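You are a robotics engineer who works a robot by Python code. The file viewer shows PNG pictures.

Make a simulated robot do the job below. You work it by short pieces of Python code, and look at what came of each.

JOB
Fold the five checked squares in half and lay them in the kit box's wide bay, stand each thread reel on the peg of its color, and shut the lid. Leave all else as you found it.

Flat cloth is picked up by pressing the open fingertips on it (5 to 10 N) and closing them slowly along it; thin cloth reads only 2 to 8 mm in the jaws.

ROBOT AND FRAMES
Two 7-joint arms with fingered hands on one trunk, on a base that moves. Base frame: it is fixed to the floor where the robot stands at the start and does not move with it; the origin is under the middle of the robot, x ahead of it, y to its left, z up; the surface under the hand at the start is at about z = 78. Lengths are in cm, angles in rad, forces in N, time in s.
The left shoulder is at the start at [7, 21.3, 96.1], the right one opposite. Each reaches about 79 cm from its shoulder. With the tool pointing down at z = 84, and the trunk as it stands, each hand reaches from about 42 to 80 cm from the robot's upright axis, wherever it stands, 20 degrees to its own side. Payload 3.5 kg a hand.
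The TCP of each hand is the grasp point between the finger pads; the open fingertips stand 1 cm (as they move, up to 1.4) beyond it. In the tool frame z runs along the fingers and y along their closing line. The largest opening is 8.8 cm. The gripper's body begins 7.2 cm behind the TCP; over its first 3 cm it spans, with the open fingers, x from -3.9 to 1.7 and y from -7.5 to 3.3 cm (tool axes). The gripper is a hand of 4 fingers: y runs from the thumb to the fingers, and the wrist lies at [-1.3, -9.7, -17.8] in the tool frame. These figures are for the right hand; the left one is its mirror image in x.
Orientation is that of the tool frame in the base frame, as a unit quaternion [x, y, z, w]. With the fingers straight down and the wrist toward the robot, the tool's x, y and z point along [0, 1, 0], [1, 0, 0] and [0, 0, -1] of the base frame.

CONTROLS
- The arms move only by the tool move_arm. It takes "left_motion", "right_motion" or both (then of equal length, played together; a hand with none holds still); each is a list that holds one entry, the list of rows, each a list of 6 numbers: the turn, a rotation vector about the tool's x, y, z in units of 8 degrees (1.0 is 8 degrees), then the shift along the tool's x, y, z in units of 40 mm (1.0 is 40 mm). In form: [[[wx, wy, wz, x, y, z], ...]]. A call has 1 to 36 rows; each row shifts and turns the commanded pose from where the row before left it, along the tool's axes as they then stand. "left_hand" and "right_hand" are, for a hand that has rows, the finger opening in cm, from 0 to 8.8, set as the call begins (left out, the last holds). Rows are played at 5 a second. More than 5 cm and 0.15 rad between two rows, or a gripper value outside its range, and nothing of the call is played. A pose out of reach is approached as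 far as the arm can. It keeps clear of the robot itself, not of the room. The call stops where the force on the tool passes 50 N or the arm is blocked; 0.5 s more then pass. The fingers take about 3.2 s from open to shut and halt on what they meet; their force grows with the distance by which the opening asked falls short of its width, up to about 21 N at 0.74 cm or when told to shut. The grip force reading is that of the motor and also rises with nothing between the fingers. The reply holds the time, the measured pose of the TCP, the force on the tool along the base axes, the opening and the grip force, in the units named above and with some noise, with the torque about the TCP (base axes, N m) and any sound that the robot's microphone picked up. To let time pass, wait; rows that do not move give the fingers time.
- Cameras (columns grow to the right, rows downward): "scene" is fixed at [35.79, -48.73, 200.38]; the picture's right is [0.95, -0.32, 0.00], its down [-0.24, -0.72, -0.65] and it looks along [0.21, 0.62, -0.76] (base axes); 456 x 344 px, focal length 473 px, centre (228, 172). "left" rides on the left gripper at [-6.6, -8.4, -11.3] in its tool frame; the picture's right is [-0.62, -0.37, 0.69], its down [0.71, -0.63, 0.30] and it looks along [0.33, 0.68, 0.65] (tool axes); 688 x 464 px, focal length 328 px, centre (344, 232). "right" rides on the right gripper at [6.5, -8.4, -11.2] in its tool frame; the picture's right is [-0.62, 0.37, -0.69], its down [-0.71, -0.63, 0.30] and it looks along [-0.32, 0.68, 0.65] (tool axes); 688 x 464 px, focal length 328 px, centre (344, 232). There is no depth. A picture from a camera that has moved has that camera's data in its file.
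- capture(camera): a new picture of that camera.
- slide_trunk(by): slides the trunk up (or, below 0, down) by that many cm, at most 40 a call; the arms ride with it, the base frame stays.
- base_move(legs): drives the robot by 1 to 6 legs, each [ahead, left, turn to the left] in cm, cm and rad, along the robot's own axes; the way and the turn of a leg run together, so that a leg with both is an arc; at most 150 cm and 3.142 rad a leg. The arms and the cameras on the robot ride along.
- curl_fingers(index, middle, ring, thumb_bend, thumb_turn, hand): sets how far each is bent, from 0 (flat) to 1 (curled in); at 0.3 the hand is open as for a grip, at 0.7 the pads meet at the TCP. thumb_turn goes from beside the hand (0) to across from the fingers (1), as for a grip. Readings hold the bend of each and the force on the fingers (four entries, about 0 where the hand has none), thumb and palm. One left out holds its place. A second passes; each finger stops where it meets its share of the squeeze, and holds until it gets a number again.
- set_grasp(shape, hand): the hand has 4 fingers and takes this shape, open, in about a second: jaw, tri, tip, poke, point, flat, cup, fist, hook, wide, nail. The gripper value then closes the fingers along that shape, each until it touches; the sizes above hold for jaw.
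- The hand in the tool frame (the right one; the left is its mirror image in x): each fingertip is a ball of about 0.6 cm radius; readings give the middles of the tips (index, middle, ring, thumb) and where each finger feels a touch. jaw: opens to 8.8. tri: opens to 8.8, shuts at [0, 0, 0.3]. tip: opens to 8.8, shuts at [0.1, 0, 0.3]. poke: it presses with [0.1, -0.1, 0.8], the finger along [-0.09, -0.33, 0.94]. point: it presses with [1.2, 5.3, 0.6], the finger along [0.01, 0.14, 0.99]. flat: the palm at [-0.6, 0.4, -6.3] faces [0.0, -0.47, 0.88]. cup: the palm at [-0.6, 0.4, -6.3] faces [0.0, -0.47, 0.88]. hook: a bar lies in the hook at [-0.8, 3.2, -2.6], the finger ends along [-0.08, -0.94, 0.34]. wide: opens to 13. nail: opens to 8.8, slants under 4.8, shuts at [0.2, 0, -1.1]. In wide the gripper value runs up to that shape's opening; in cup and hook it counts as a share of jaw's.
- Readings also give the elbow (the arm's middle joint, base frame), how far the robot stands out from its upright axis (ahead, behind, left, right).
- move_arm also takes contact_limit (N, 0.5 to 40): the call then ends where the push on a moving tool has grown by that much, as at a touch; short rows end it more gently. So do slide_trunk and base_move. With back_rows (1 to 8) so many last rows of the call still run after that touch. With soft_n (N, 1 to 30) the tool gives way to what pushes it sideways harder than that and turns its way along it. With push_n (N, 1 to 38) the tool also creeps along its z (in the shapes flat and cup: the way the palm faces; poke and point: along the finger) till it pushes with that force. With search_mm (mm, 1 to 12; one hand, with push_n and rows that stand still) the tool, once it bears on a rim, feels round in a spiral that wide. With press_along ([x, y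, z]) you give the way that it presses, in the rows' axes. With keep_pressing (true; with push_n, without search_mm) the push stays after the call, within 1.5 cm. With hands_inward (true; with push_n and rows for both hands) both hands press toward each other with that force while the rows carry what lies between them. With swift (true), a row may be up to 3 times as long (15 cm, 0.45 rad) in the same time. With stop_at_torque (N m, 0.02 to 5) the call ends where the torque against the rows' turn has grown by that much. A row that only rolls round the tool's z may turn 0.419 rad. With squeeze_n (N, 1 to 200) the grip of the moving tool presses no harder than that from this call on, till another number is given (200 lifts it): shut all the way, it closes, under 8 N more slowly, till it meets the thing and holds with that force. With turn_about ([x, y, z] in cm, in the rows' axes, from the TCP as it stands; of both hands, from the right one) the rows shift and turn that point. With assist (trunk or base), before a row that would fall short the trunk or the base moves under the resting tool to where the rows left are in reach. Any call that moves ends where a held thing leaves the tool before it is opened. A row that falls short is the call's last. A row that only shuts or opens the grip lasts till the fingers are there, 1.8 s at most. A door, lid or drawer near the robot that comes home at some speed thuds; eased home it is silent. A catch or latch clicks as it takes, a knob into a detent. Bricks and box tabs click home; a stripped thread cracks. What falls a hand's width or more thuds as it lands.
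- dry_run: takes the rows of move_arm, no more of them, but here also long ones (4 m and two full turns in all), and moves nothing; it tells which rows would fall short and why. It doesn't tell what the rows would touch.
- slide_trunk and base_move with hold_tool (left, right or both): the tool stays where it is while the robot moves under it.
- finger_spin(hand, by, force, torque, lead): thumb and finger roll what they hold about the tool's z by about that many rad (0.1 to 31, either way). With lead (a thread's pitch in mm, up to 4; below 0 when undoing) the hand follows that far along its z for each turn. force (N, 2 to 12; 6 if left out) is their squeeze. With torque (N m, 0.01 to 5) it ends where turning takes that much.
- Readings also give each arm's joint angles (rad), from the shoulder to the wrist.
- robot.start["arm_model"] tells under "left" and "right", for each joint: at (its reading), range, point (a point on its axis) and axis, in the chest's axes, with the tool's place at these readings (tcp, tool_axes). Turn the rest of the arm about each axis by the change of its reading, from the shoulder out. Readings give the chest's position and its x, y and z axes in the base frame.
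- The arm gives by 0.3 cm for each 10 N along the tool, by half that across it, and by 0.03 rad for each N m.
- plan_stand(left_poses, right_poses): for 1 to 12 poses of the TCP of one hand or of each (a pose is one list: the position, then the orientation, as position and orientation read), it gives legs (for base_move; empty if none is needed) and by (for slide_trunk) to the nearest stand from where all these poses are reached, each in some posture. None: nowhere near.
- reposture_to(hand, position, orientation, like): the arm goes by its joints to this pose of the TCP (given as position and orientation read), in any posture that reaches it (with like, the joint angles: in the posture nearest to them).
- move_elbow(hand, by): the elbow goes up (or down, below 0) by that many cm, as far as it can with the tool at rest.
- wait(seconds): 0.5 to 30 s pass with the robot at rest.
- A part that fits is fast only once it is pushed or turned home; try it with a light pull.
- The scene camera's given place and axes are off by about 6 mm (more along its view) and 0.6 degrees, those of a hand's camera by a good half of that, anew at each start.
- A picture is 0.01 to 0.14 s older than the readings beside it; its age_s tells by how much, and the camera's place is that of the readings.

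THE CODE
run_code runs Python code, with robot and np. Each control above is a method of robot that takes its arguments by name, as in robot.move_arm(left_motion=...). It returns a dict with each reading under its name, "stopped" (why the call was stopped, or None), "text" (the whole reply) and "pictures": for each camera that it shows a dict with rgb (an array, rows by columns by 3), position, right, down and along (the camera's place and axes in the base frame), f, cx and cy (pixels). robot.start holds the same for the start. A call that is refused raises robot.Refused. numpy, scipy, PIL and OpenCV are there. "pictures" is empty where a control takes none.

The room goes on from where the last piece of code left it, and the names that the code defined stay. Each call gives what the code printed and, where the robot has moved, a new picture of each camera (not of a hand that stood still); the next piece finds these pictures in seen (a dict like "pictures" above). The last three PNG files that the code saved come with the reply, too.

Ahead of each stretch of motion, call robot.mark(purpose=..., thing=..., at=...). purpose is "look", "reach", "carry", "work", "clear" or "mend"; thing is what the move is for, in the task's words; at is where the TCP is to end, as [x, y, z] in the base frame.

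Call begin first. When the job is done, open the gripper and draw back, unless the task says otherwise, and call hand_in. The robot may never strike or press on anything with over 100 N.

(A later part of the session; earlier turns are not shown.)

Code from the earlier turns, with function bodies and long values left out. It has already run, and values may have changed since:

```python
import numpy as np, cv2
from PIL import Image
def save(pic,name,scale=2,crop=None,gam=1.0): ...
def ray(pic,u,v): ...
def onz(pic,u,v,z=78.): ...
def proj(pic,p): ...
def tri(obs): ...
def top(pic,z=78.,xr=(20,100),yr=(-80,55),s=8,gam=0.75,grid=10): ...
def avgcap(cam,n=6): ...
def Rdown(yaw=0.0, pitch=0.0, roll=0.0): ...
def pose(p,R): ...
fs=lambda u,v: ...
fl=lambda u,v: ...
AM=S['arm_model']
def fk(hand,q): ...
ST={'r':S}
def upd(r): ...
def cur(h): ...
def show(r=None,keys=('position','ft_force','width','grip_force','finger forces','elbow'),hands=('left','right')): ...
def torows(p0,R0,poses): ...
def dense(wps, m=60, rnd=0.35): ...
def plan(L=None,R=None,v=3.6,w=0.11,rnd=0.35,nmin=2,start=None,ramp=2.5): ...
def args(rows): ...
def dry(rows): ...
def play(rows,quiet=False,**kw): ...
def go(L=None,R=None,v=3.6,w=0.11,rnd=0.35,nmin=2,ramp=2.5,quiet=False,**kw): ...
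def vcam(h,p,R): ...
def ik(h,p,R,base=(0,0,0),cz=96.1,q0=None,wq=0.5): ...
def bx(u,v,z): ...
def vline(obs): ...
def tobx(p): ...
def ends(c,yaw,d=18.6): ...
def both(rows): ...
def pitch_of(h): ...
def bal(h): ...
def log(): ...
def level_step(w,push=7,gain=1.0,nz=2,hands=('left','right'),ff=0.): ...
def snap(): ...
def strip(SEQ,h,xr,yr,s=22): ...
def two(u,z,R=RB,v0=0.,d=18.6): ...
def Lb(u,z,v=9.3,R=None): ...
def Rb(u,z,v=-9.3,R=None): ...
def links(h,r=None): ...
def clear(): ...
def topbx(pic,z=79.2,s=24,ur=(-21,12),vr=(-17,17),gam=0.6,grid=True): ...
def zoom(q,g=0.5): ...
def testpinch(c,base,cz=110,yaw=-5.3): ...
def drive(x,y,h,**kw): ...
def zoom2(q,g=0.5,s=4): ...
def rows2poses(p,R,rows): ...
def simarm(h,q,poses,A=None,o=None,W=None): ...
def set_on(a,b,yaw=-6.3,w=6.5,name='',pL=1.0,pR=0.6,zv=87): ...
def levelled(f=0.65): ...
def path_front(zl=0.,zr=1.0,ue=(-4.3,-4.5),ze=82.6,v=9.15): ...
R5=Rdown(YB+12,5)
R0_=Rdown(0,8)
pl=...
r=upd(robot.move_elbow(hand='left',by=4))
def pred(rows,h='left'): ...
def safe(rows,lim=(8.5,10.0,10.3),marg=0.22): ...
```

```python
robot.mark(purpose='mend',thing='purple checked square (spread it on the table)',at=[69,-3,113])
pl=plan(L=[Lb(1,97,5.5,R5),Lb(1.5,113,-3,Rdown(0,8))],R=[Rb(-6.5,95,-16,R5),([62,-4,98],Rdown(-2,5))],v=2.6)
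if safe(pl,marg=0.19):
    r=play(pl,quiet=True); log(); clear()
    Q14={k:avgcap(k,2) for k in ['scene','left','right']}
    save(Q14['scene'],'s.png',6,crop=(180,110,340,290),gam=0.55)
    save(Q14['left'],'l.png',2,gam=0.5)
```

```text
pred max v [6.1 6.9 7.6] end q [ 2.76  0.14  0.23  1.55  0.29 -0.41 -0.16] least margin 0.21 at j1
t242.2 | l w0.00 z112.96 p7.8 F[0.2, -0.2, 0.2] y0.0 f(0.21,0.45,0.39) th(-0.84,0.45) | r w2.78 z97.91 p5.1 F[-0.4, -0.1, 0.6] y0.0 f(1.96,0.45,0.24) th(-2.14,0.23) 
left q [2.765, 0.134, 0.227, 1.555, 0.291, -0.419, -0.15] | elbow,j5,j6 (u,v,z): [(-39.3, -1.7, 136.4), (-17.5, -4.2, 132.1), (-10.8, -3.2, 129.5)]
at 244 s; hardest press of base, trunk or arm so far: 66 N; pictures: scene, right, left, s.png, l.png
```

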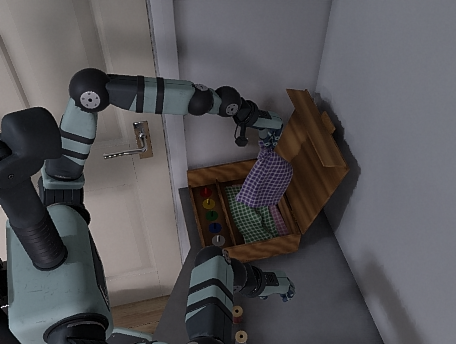

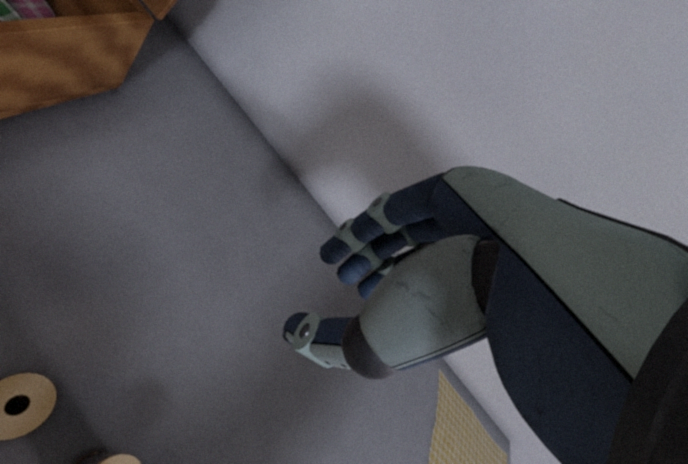

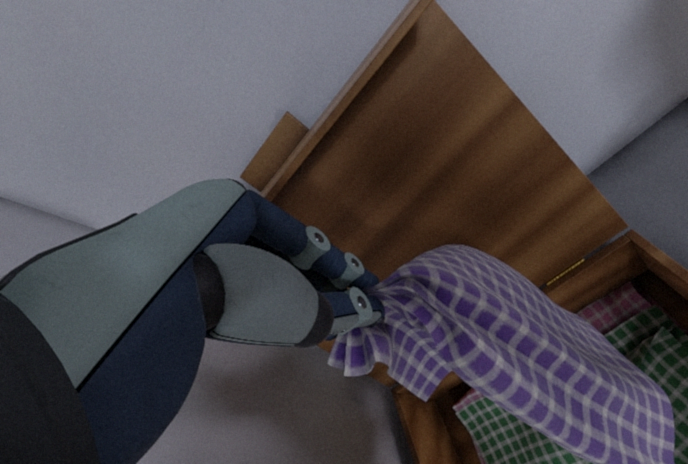

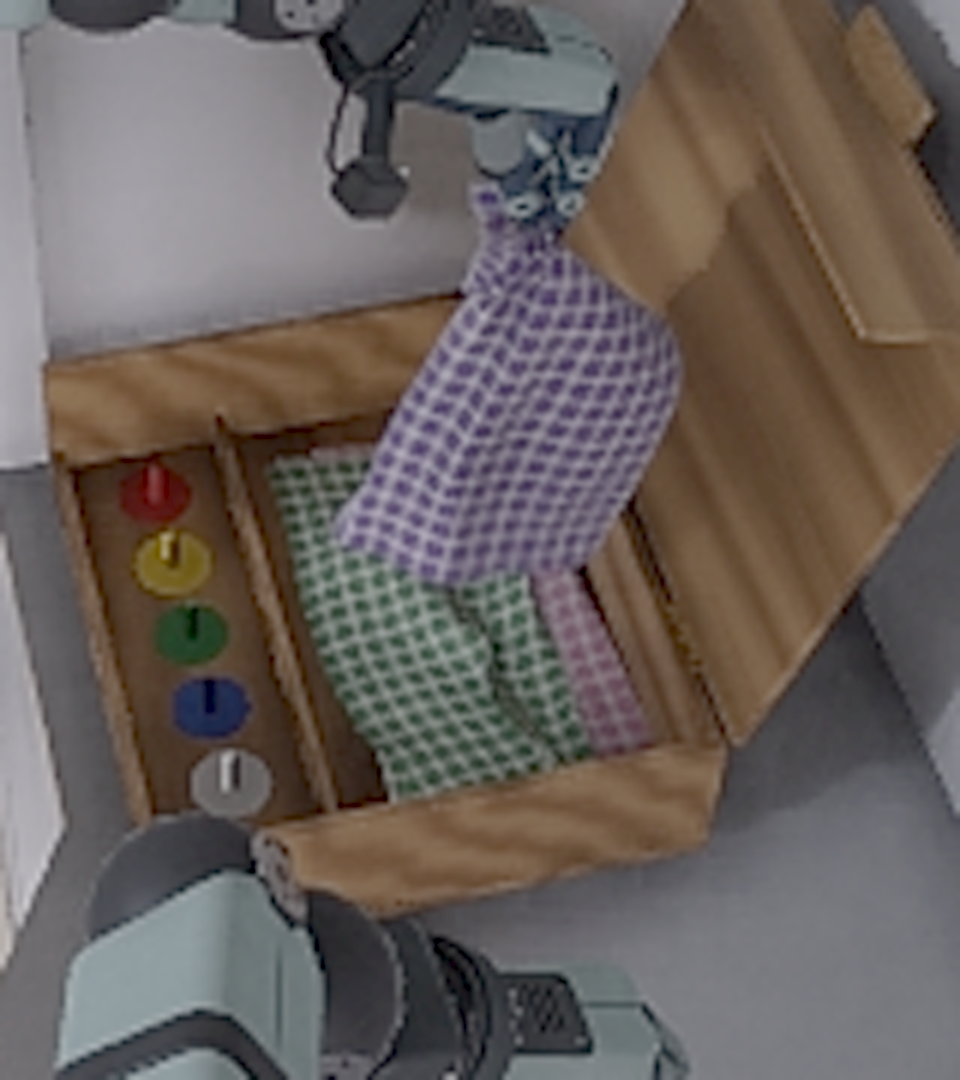

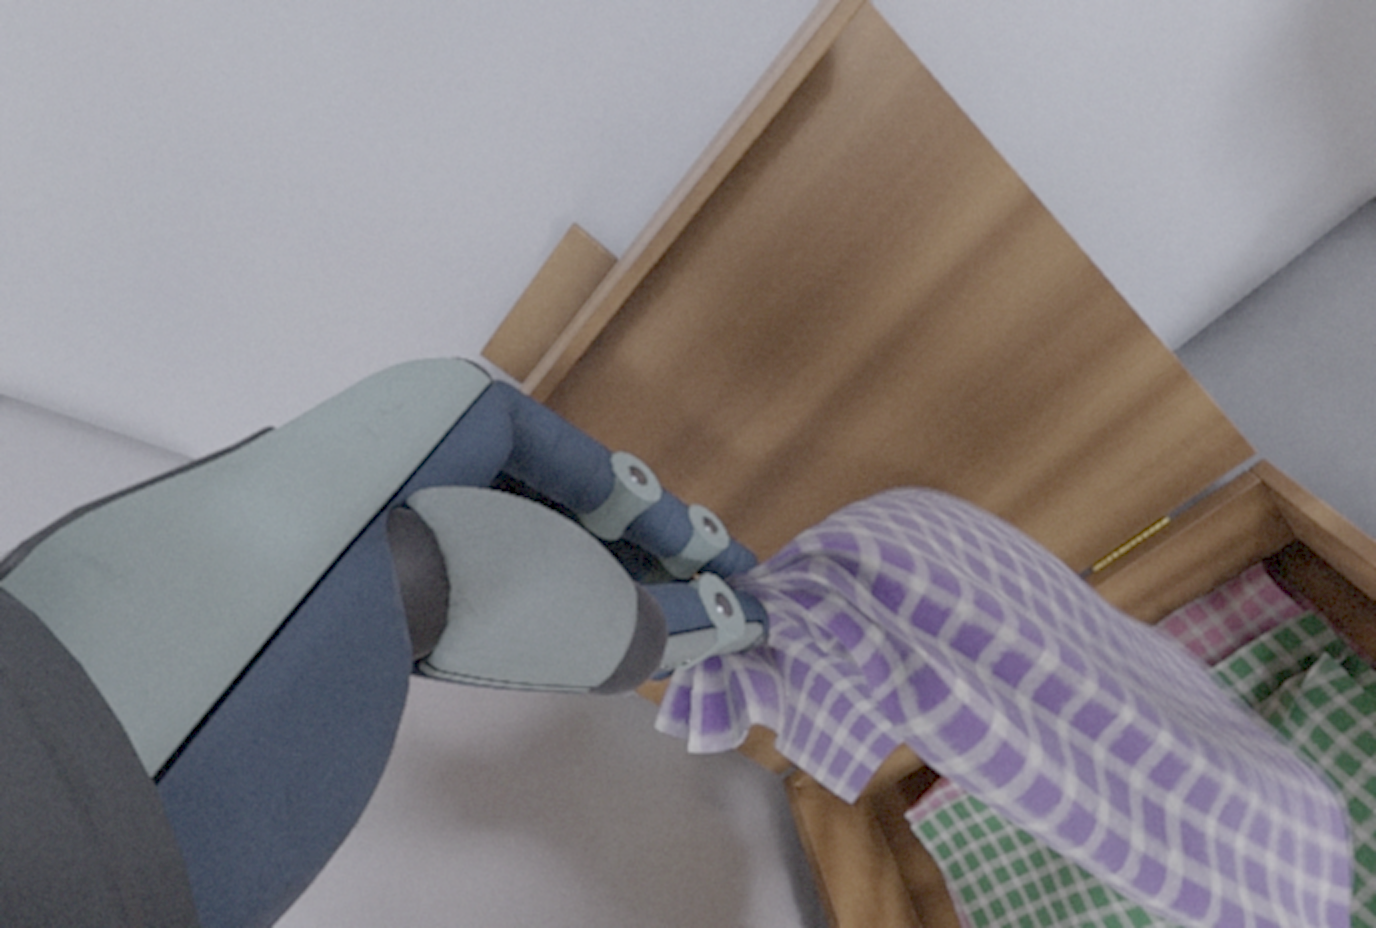

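```python
r=drive(10,-12,-0.09)
Rl=Rdown(-5.3,6)
pl=plan(L=[([72.5,-17,107],Rl),([72.5,-18,102],Rl)],R=[([57,-38,98],Rdown(-5.3,3)),([60,-40,97],Rdown(-5.3,3))],v=2.2)
if safe(pl):
    r=play(pl,quiet=True); log(); clear()
    pl=plan(L=[([73,-12,98.5],Rl),([73.6,-3.5,91],Rl),([74.2,3,81.8],Rdown(-5.3,2))],v=1.2)
    if safe(pl):
        r=play(pl,quiet=True); log()
    Q15={k:avgcap(k,2) for k in ['scene','left','right']}
    kw=dict(z=78.6,s=16,xr=(56,91),yr=(-28,14),grid=5,gam=0.55)
    Image.fromarray(np.hstack([top(Q15['scene'],**kw),top(Q15['left'],**kw)])).save('a.png')
```

```text
t 246.6 stopped: None | base [10.02, -12.43, -0.083] chest z 110.14 out [64.0, 26.0, 30.0, 41.0]
  left {'position': [72.26, 1.64, 112.93], 'ft_force': [0.0, -0.4, 0.5], 'width': 0.0, 'elbow': [32.29, 10.51, 136.4]}
  right {'position': [58.37, -29.53, 97.96], 'ft_force': [-0.7, 0.0, 0.7], 'width': 2.78, 'elbow': [34.2, -48.39, 127.61]}
  >> ['hardest press of base, trunk or arm so far: 66 N', 'stops so far: 2']
pred max v [-25.  -29.4 -28.9] end q [ 2.45 -0.26  0.44  1.34  0.42 -0.33  0.17] least margin 0.14 at j2
t250.9 | l w0.00 z101.98 p5.8 F[0.0, -0.2, 0.2] y0.0 f(0.21,0.45,0.39) th(-0.73,0.38) | r w2.78 z97.01 p2.9 F[-0.7, 0.1, 0.4] y0.0 f(1.96,0.45,0.24) th(-2.14,0.23) 
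left q [2.461, -0.265, 0.438, 1.354, 0.417, -0.332, 0.182] | elbow,j5,j6 (u,v,z): [(-31.0, -37.0, 130.4), (-13.0, -47.5, 122.3), (-6.7, -47.9, 118.9)]
pred max v [-24.8 -26.7 -26.8] end q [ 2.09  0.12  0.12  1.52  0.09  0.11 -0.14] least margin 0.14 at j2
t257.9 | l w0.00 z81.94 p2.3 F[0.2, -0.5, 0.4] y0.0 f(0.21,0.45,0.39) th(-0.73,0.38) | r w2.78 z97.03 p2.9 F[-0.6, 0.0, 0.2] y0.0 f(1.96,0.45,0.24) th(-2.14,0.23)
at 258 s; hardest press of base, trunk or arm so far: 66 N; pictures: scene, right, left, a.png
```

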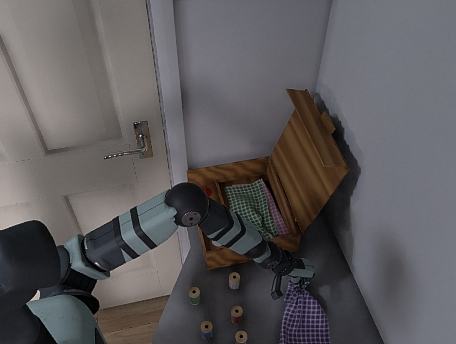

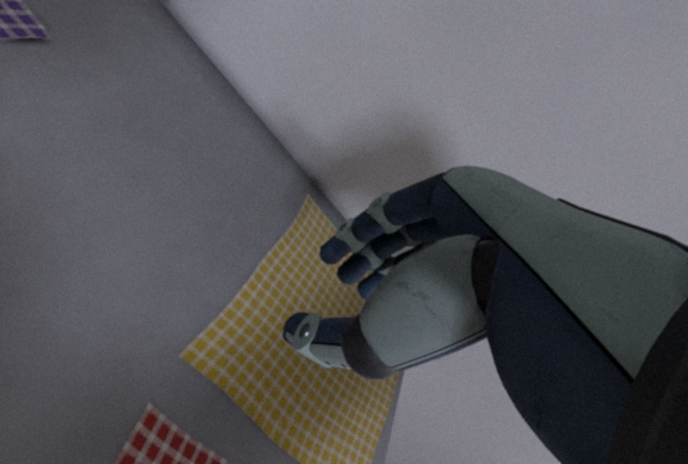

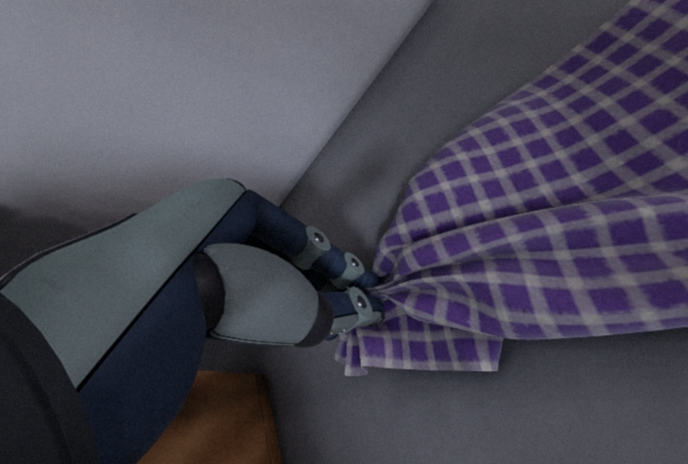

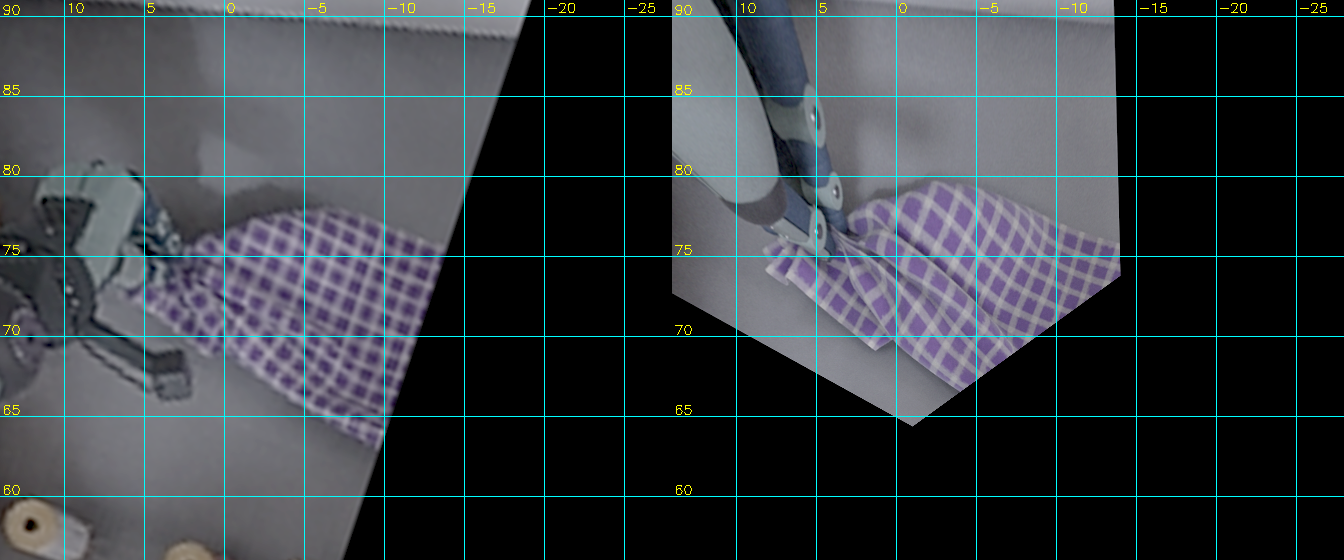

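```python
r=go(L=[([74.3,3.4,80.6],Rdown(-5.3,2))],v=0.6,quiet=True)
r=go(L=[([74.3,3.6,81.0],Rdown(-5.3,2))],v=0.1,ramp=0,nmin=6,quiet=True,left_hand=3.0); log()
pl=plan(L=[([73.5,4.5,86],Rdown(-5.3,2)),([64,7,95],Rdown(-10,0))],R=[([57,-30,97],Rdown(-5.3,0)),([55,-18,96],Rdown(0,-5))],v=2.6)
if safe(pl):
    r=play(pl,quiet=True); log()
    Q16={k:avgcap(k,3) for k in ['scene','left','right']}
    kw=dict(z=78.8,s=16,xr=(55,86),yr=(-26,12),grid=5,gam=0.55)
    Image.fromarray(np.hstack([top(Q16['left'],**kw),top(Q16['right'],**kw)])).save('a.png')
    save(Q16['left'],'l.png',3,crop=(330,0,688,400),gam=0.5); save(Q16['right'],'r.png',3,crop=(0,0,360,400),gam=0.5)
```

```text
t260.8 | l w3.17 z80.96 p2.2 F[-0.1, -0.5, 0.2] y0.0 f(2.11,0.36,0.26) th(-2.26,0.09) | r w2.78 z97.03 p2.9 F[-0.8, 0.1, 0.5] y0.0 f(1.96,0.45,0.24) th(-2.14,0.23) 
pred max v [-21.1 -22.6 -23. ] end q [ 2.67  0.24 -0.    2.03  0.05  0.   -0.28] least margin 0.30 at j1
t264.2 | l w3.17 z95.01 p-0.1 F[-0.4, -0.4, 0.1] y0.0 f(2.11,0.36,0.26) th(-2.26,0.09) | r w2.78 z96.01 p-4.9 F[-0.2, -0.4, -0.1] y0.0 f(1.96,0.45,0.24) th(-2.14,0.23)
at 264 s; hardest press of base, trunk or arm so far: 66 N; pictures: scene, right, left, a.png, l.png, r.png
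```

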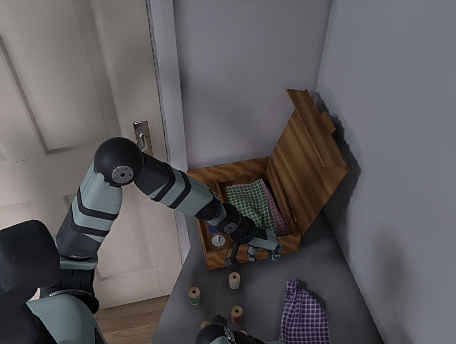

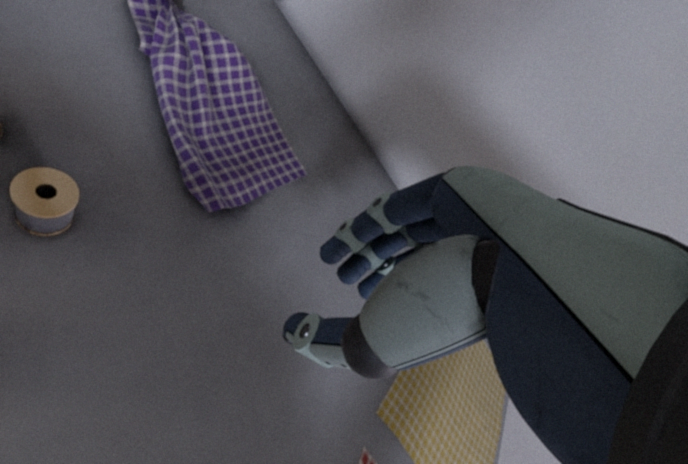

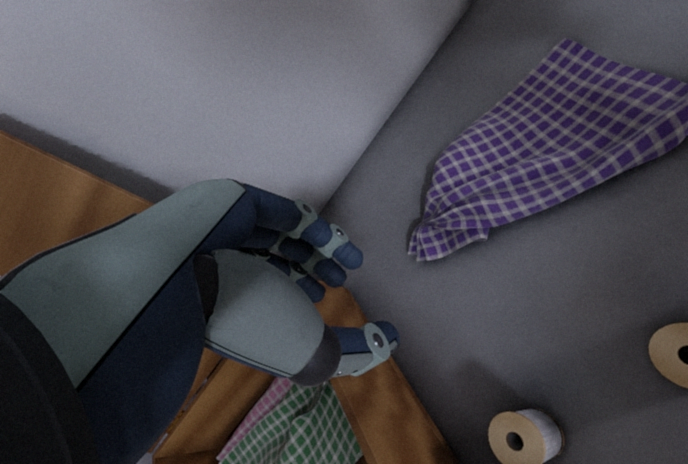

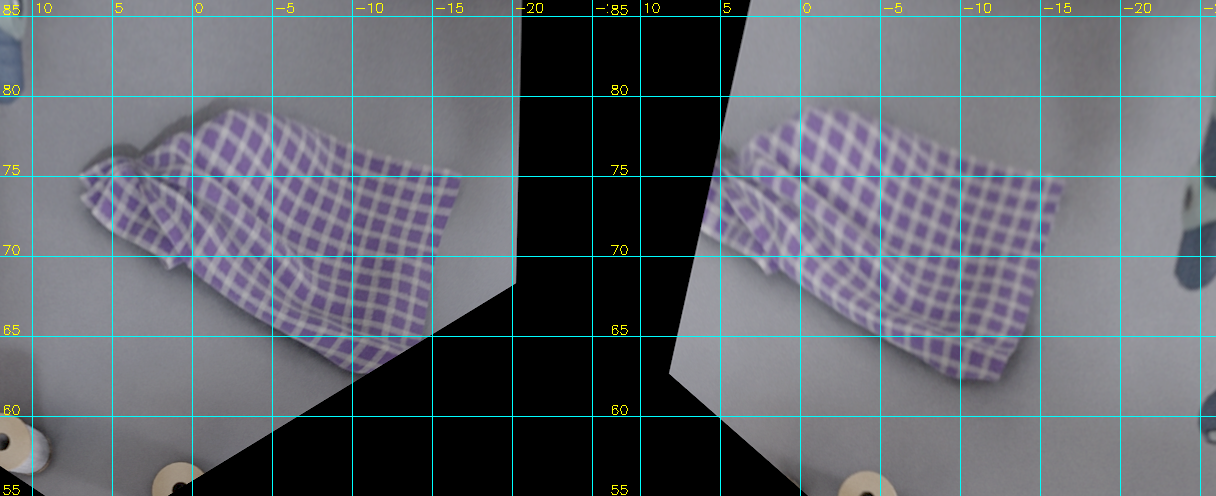

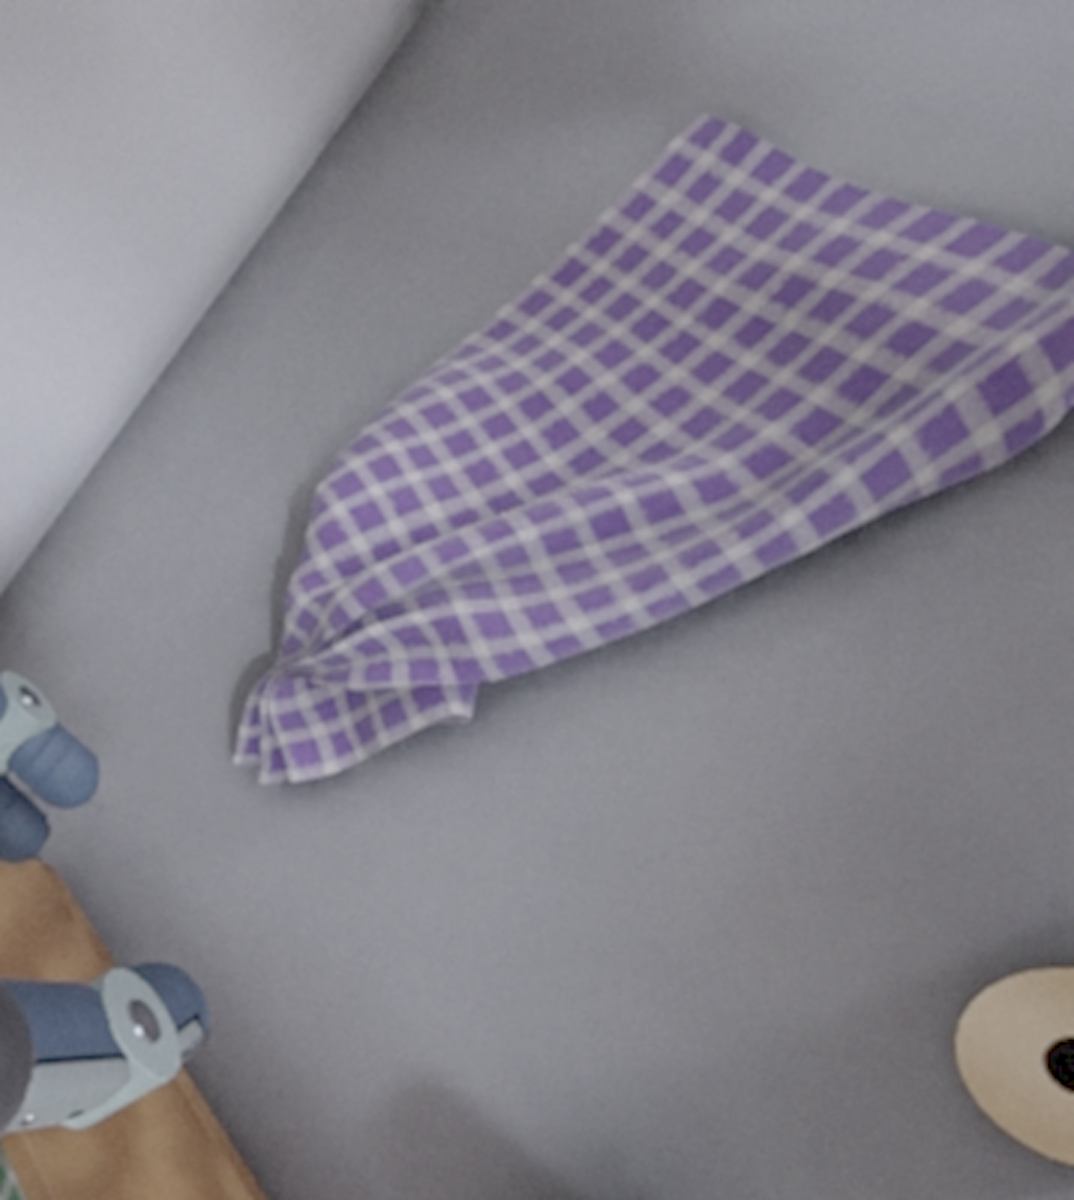

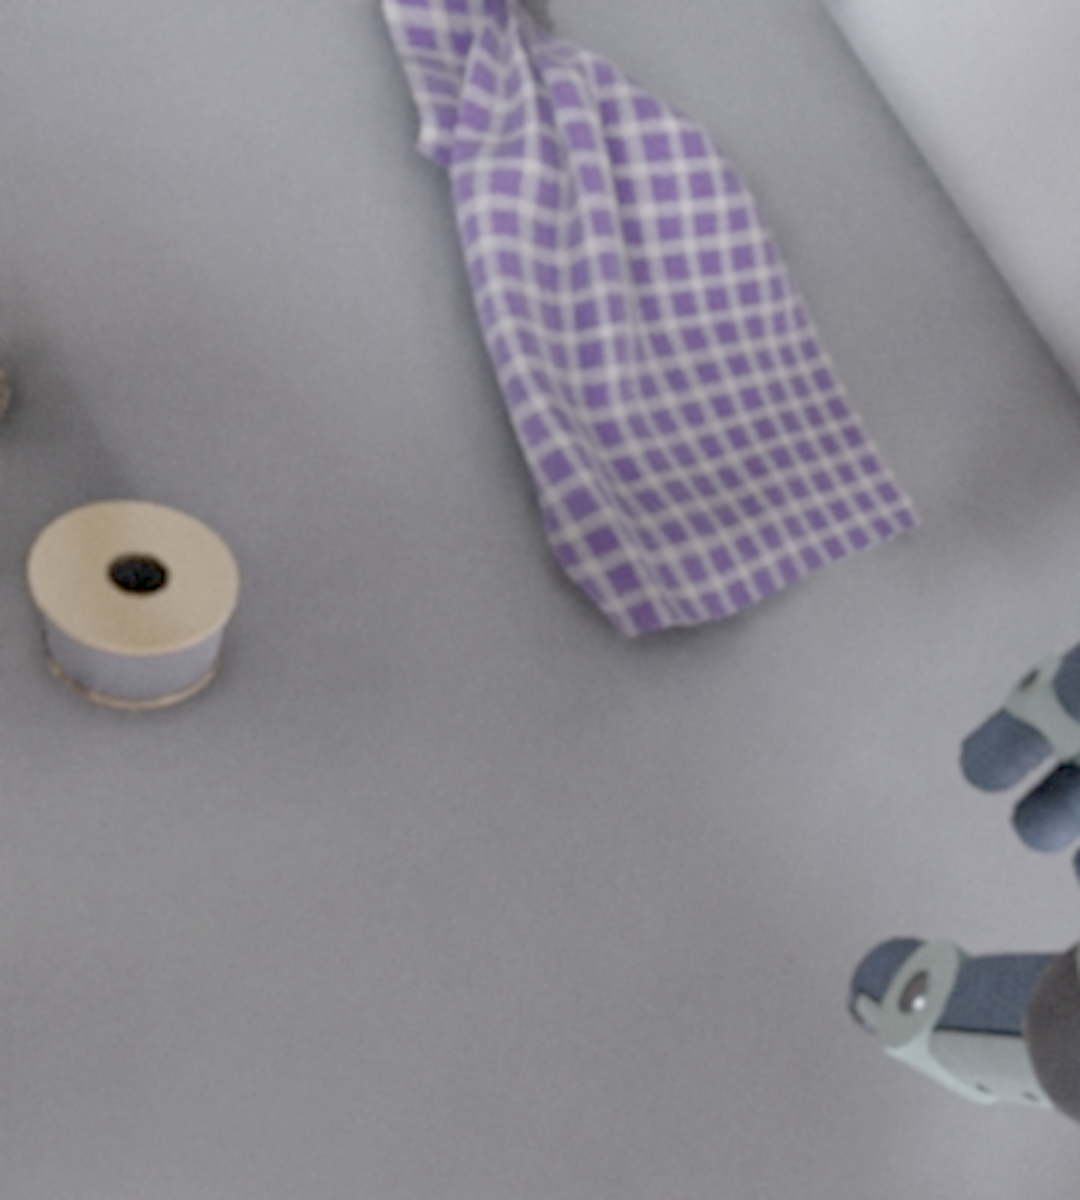

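```python
import inspect, time
S={c:avgcap(c,6) for c in ['scene','left','right']}
save(S['left'],'a_left.png',2,gam=0.7); save(S['right'],'a_right.png',2,gam=0.7); save(S['scene'],'a_scene.png',3,gam=0.8)
show()
```

```text
t 264.2 stopped: None | base [10.02, -12.43, -0.082] chest z 110.1 out [57.0, 26.0, 34.0, 32.0]
  left {'position': [63.99, 7.02, 95.01], 'ft_force': [-0.4, -0.4, 0.1], 'width': 3.17, 'grip_force': 0.0, 'finger forces': [0.0, 0.0, 0.0, 0.1, 0.0, 0.1], 'elbow': [34.5, 13.49, 134.59]}
  right {'position': [54.98, -18.11, 96.01], 'ft_force': [-0.2, -0.4, -0.1], 'width': 2.78, 'grip_force': 0.0, 'finger forces': [0.1, 0.1, 0.1, 0.0, 0.0, 0.1], 'elbow': [37.6, -39.91, 128.39]}
  >> ["left joints allow a turn about the tool's z of: [3.84, -4.189]", "right joints allow a turn about the tool's z of: [0.873, -3.491]", 'hardest press of base, trunk or arm so far: 66 N', 'stops so far: 2']
at 264 s; hardest press of base, trunk or arm so far: 66 N; pictures: a_left.png, a_right.png, a_scene.png
```

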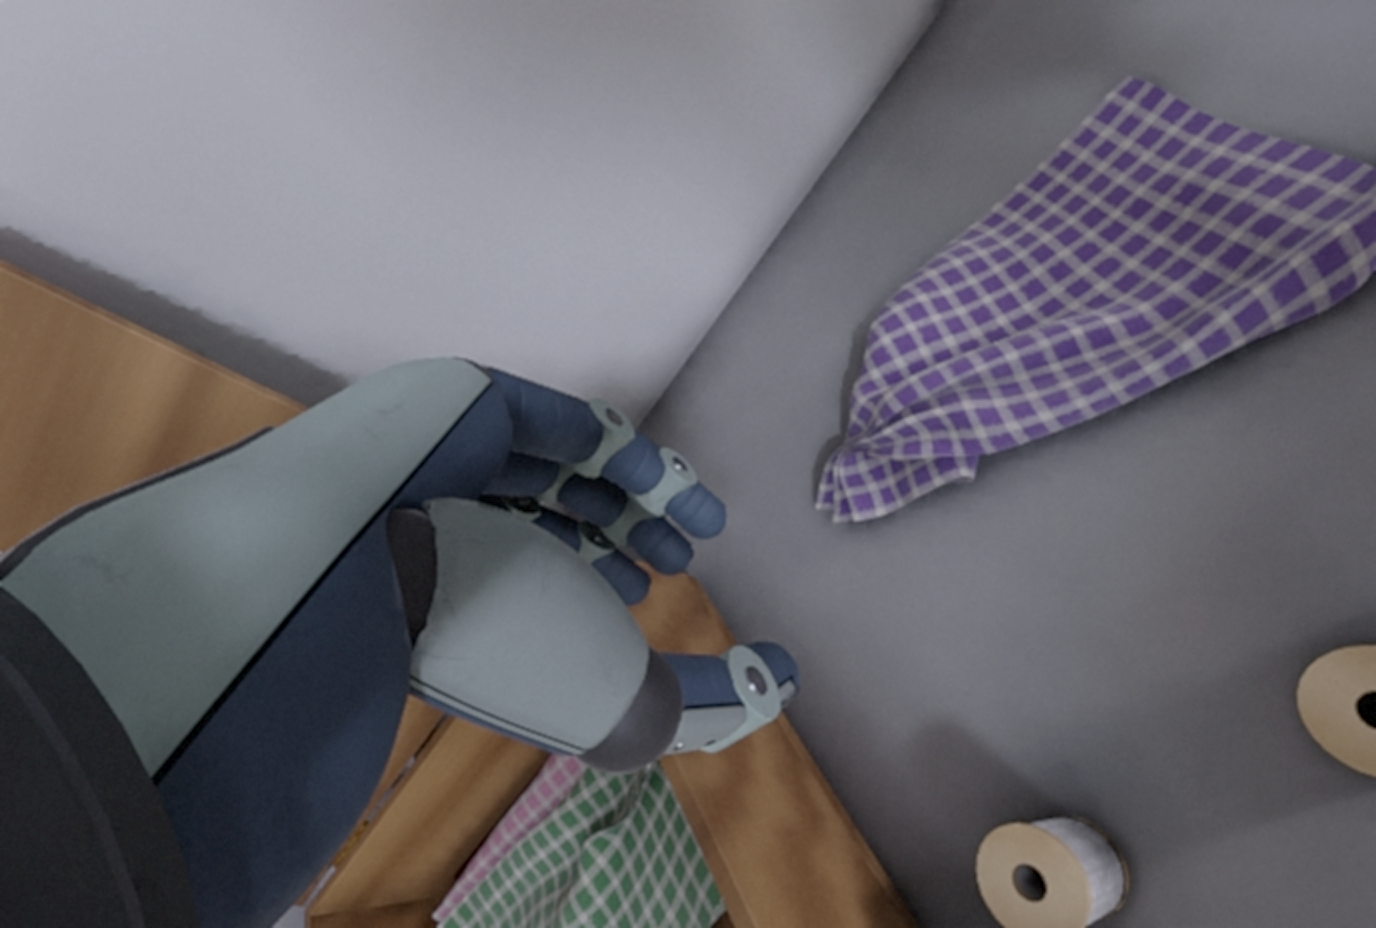

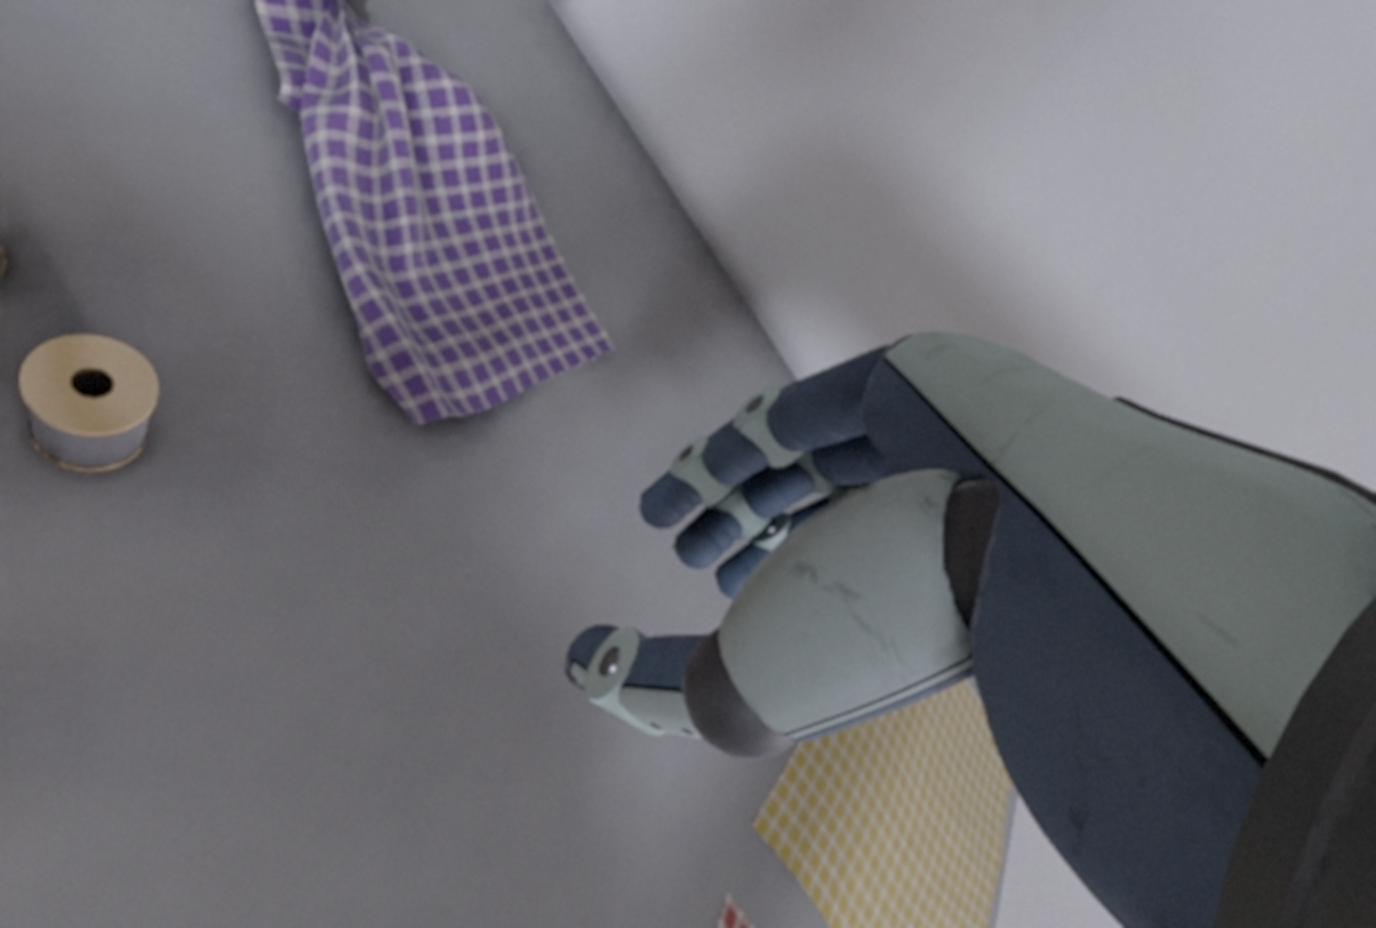

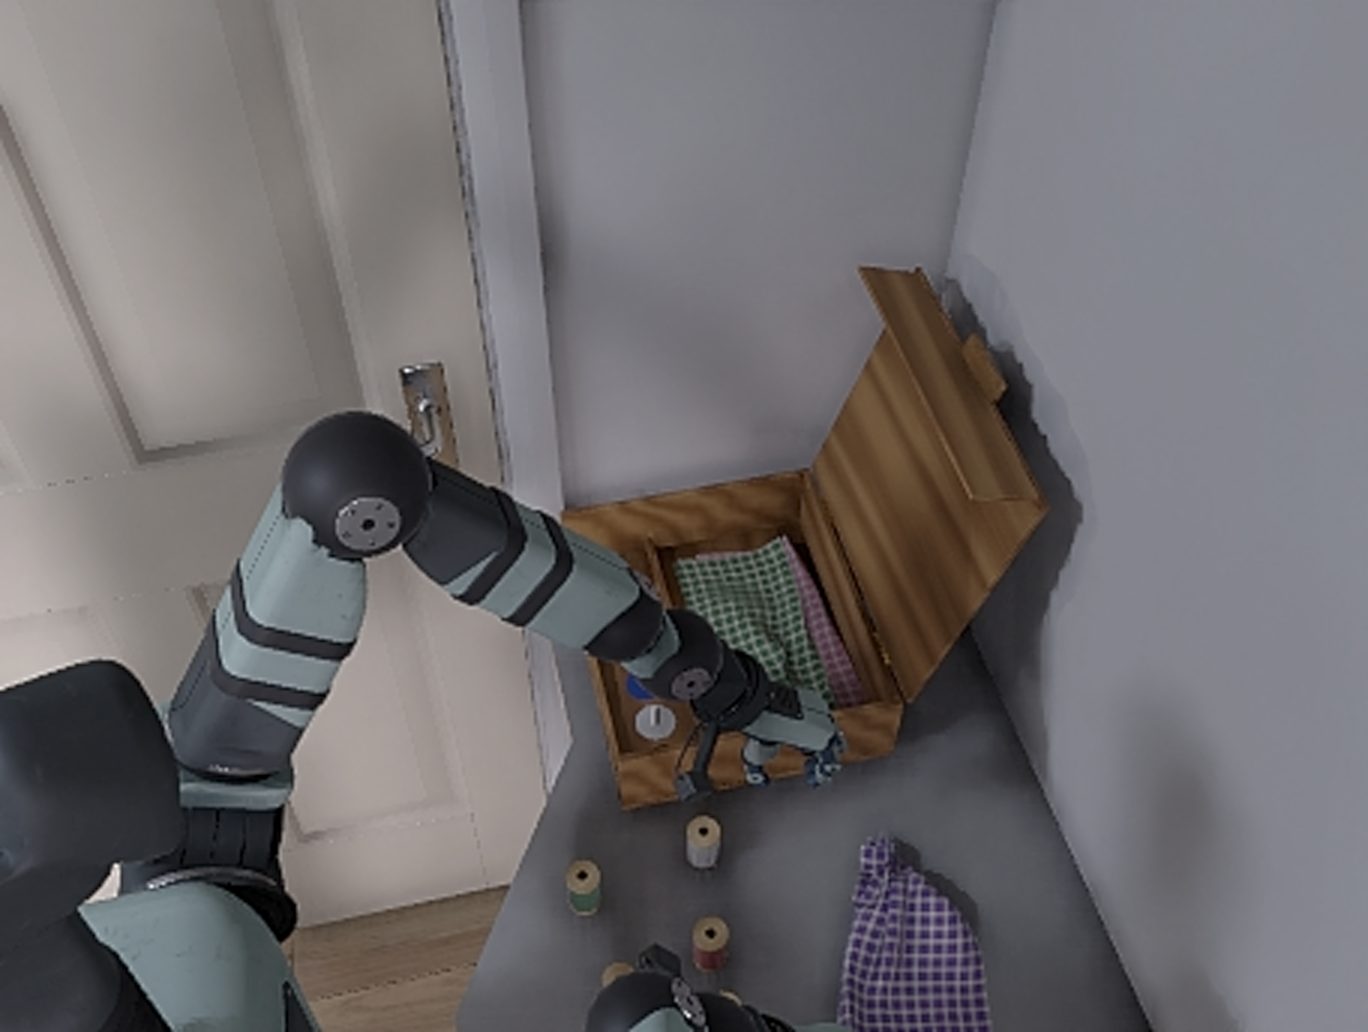

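```python
from PIL import Image
import cv2
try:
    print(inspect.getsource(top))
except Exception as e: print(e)
a=top(S['left'],z=78.6,xr=(56,88),yr=(-22,14),s=28,gam=0.6,grid=5)
b=top(S['right'],z=78.6,xr=(56,88),yr=(-22,14),s=28,gam=0.6,grid=5)
print(type(a))
def toim(a):
    return a if isinstance(a,Image.Image) else Image.fromarray(np.asarray(a).astype(np.uint8))
toim(a).save('t_l.png'); toim(b).save('t_r.png')
save(S['left'],'t_z.png',6,crop=(390,130,530,280),gam=0.6)
```

```text
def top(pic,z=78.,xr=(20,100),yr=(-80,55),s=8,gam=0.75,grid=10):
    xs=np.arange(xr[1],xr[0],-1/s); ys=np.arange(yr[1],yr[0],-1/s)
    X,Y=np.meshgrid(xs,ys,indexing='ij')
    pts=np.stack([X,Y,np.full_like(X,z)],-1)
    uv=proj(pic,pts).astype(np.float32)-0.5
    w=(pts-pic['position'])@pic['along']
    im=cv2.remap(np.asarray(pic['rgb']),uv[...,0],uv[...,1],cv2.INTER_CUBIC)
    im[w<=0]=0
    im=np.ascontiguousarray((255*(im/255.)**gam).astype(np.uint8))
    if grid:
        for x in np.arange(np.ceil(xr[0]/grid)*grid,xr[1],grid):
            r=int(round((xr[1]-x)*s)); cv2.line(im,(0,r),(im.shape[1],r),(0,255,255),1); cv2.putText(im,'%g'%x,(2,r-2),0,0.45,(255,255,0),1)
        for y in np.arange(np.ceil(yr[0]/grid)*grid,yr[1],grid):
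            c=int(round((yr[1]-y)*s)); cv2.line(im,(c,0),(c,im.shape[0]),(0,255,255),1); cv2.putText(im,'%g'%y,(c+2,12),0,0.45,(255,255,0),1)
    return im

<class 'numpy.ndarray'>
at 264 s; hardest press of base, trunk or arm so far: 66 N; pictures: t_l.png, t_r.png, t_z.png
```

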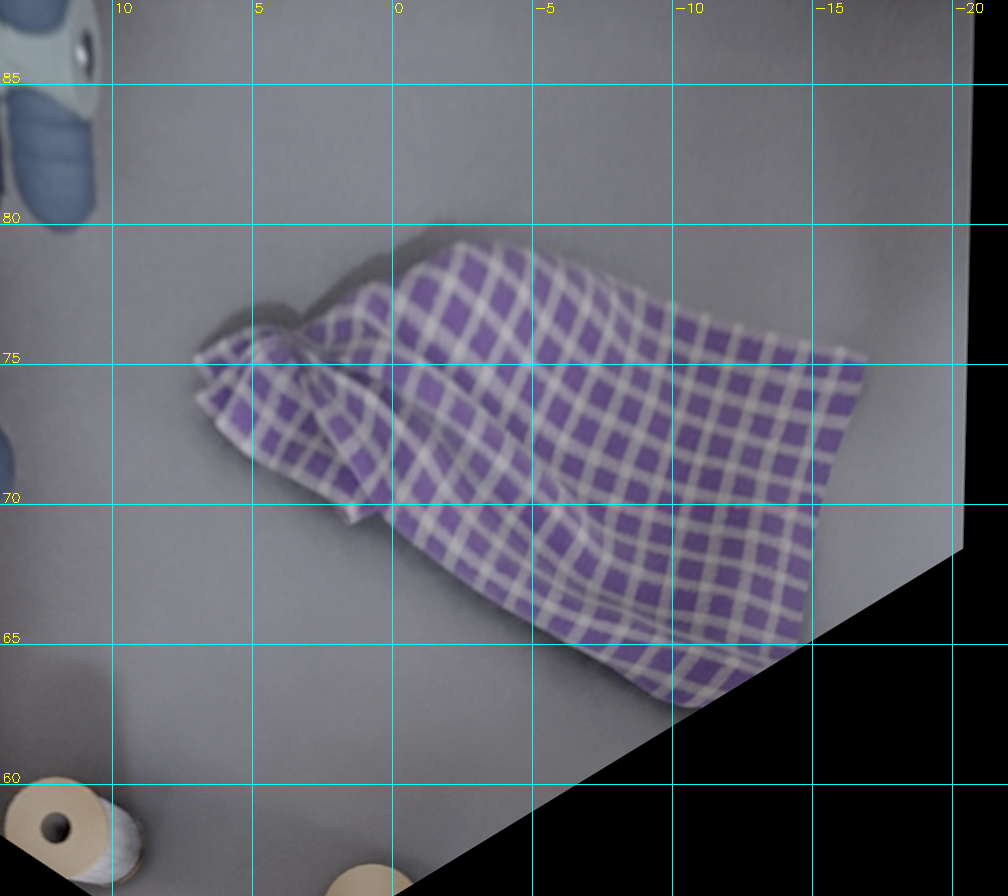

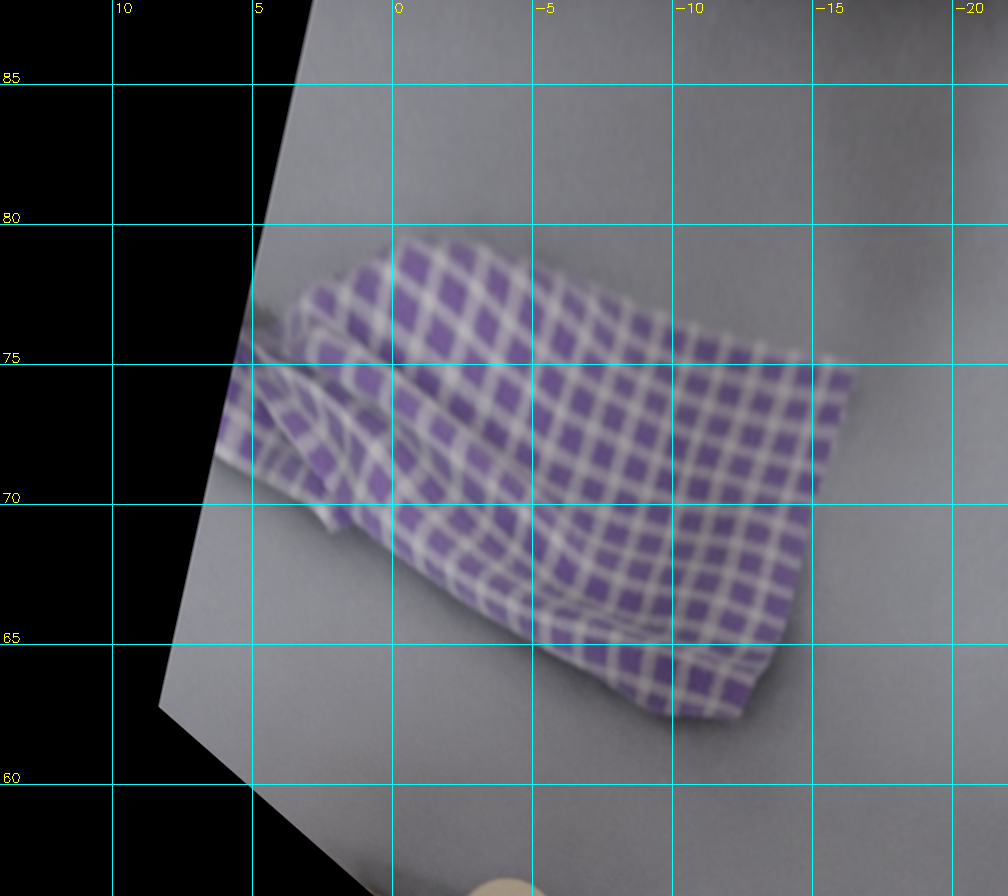

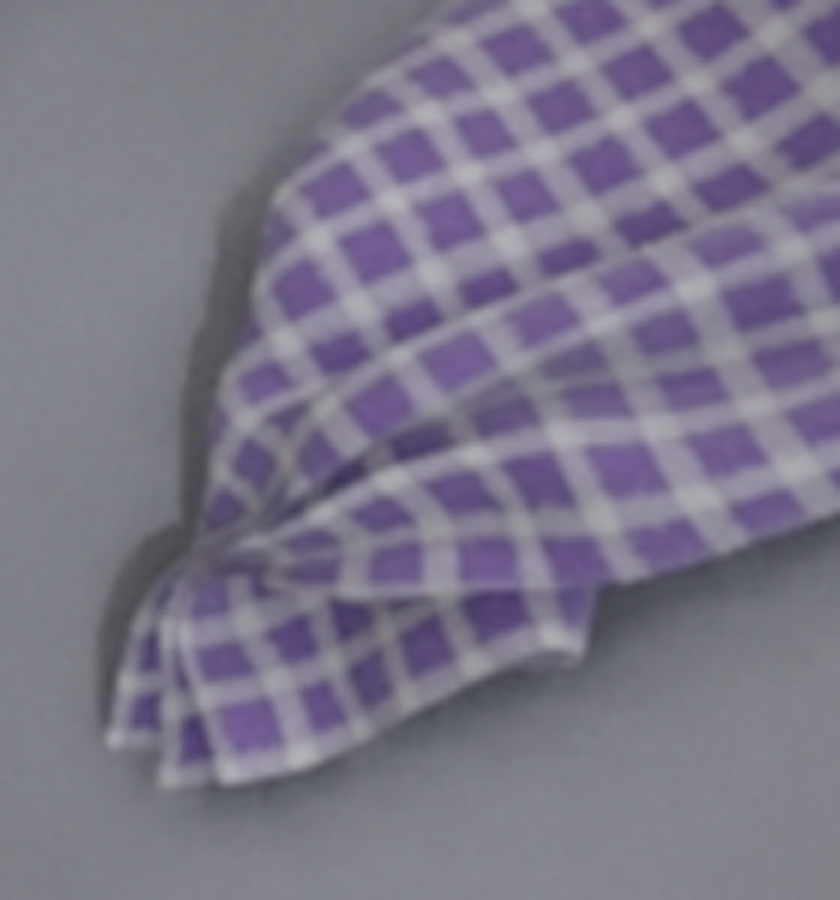

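```python
ims=[]
for z in (79.5,80.5,81.5):
    row=[top(S[c],z=z,xr=(66,82),yr=(-8,10),s=22,gam=0.6,grid=5) for c in ('left','right','scene')]
    ims.append(np.hstack(row))
Image.fromarray(np.vstack(ims)).save('t_h.png')
for c in S: print(c,np.round(S[c]['position'],1))
```

```text
scene [ 35.8 -48.7 200.4]
left [ 54.6   2.  106.2]
right [ 47.6 -11.7 107.8]
at 264 s; hardest press of base, trunk or arm so far: 66 N; pictures: t_h.png
```

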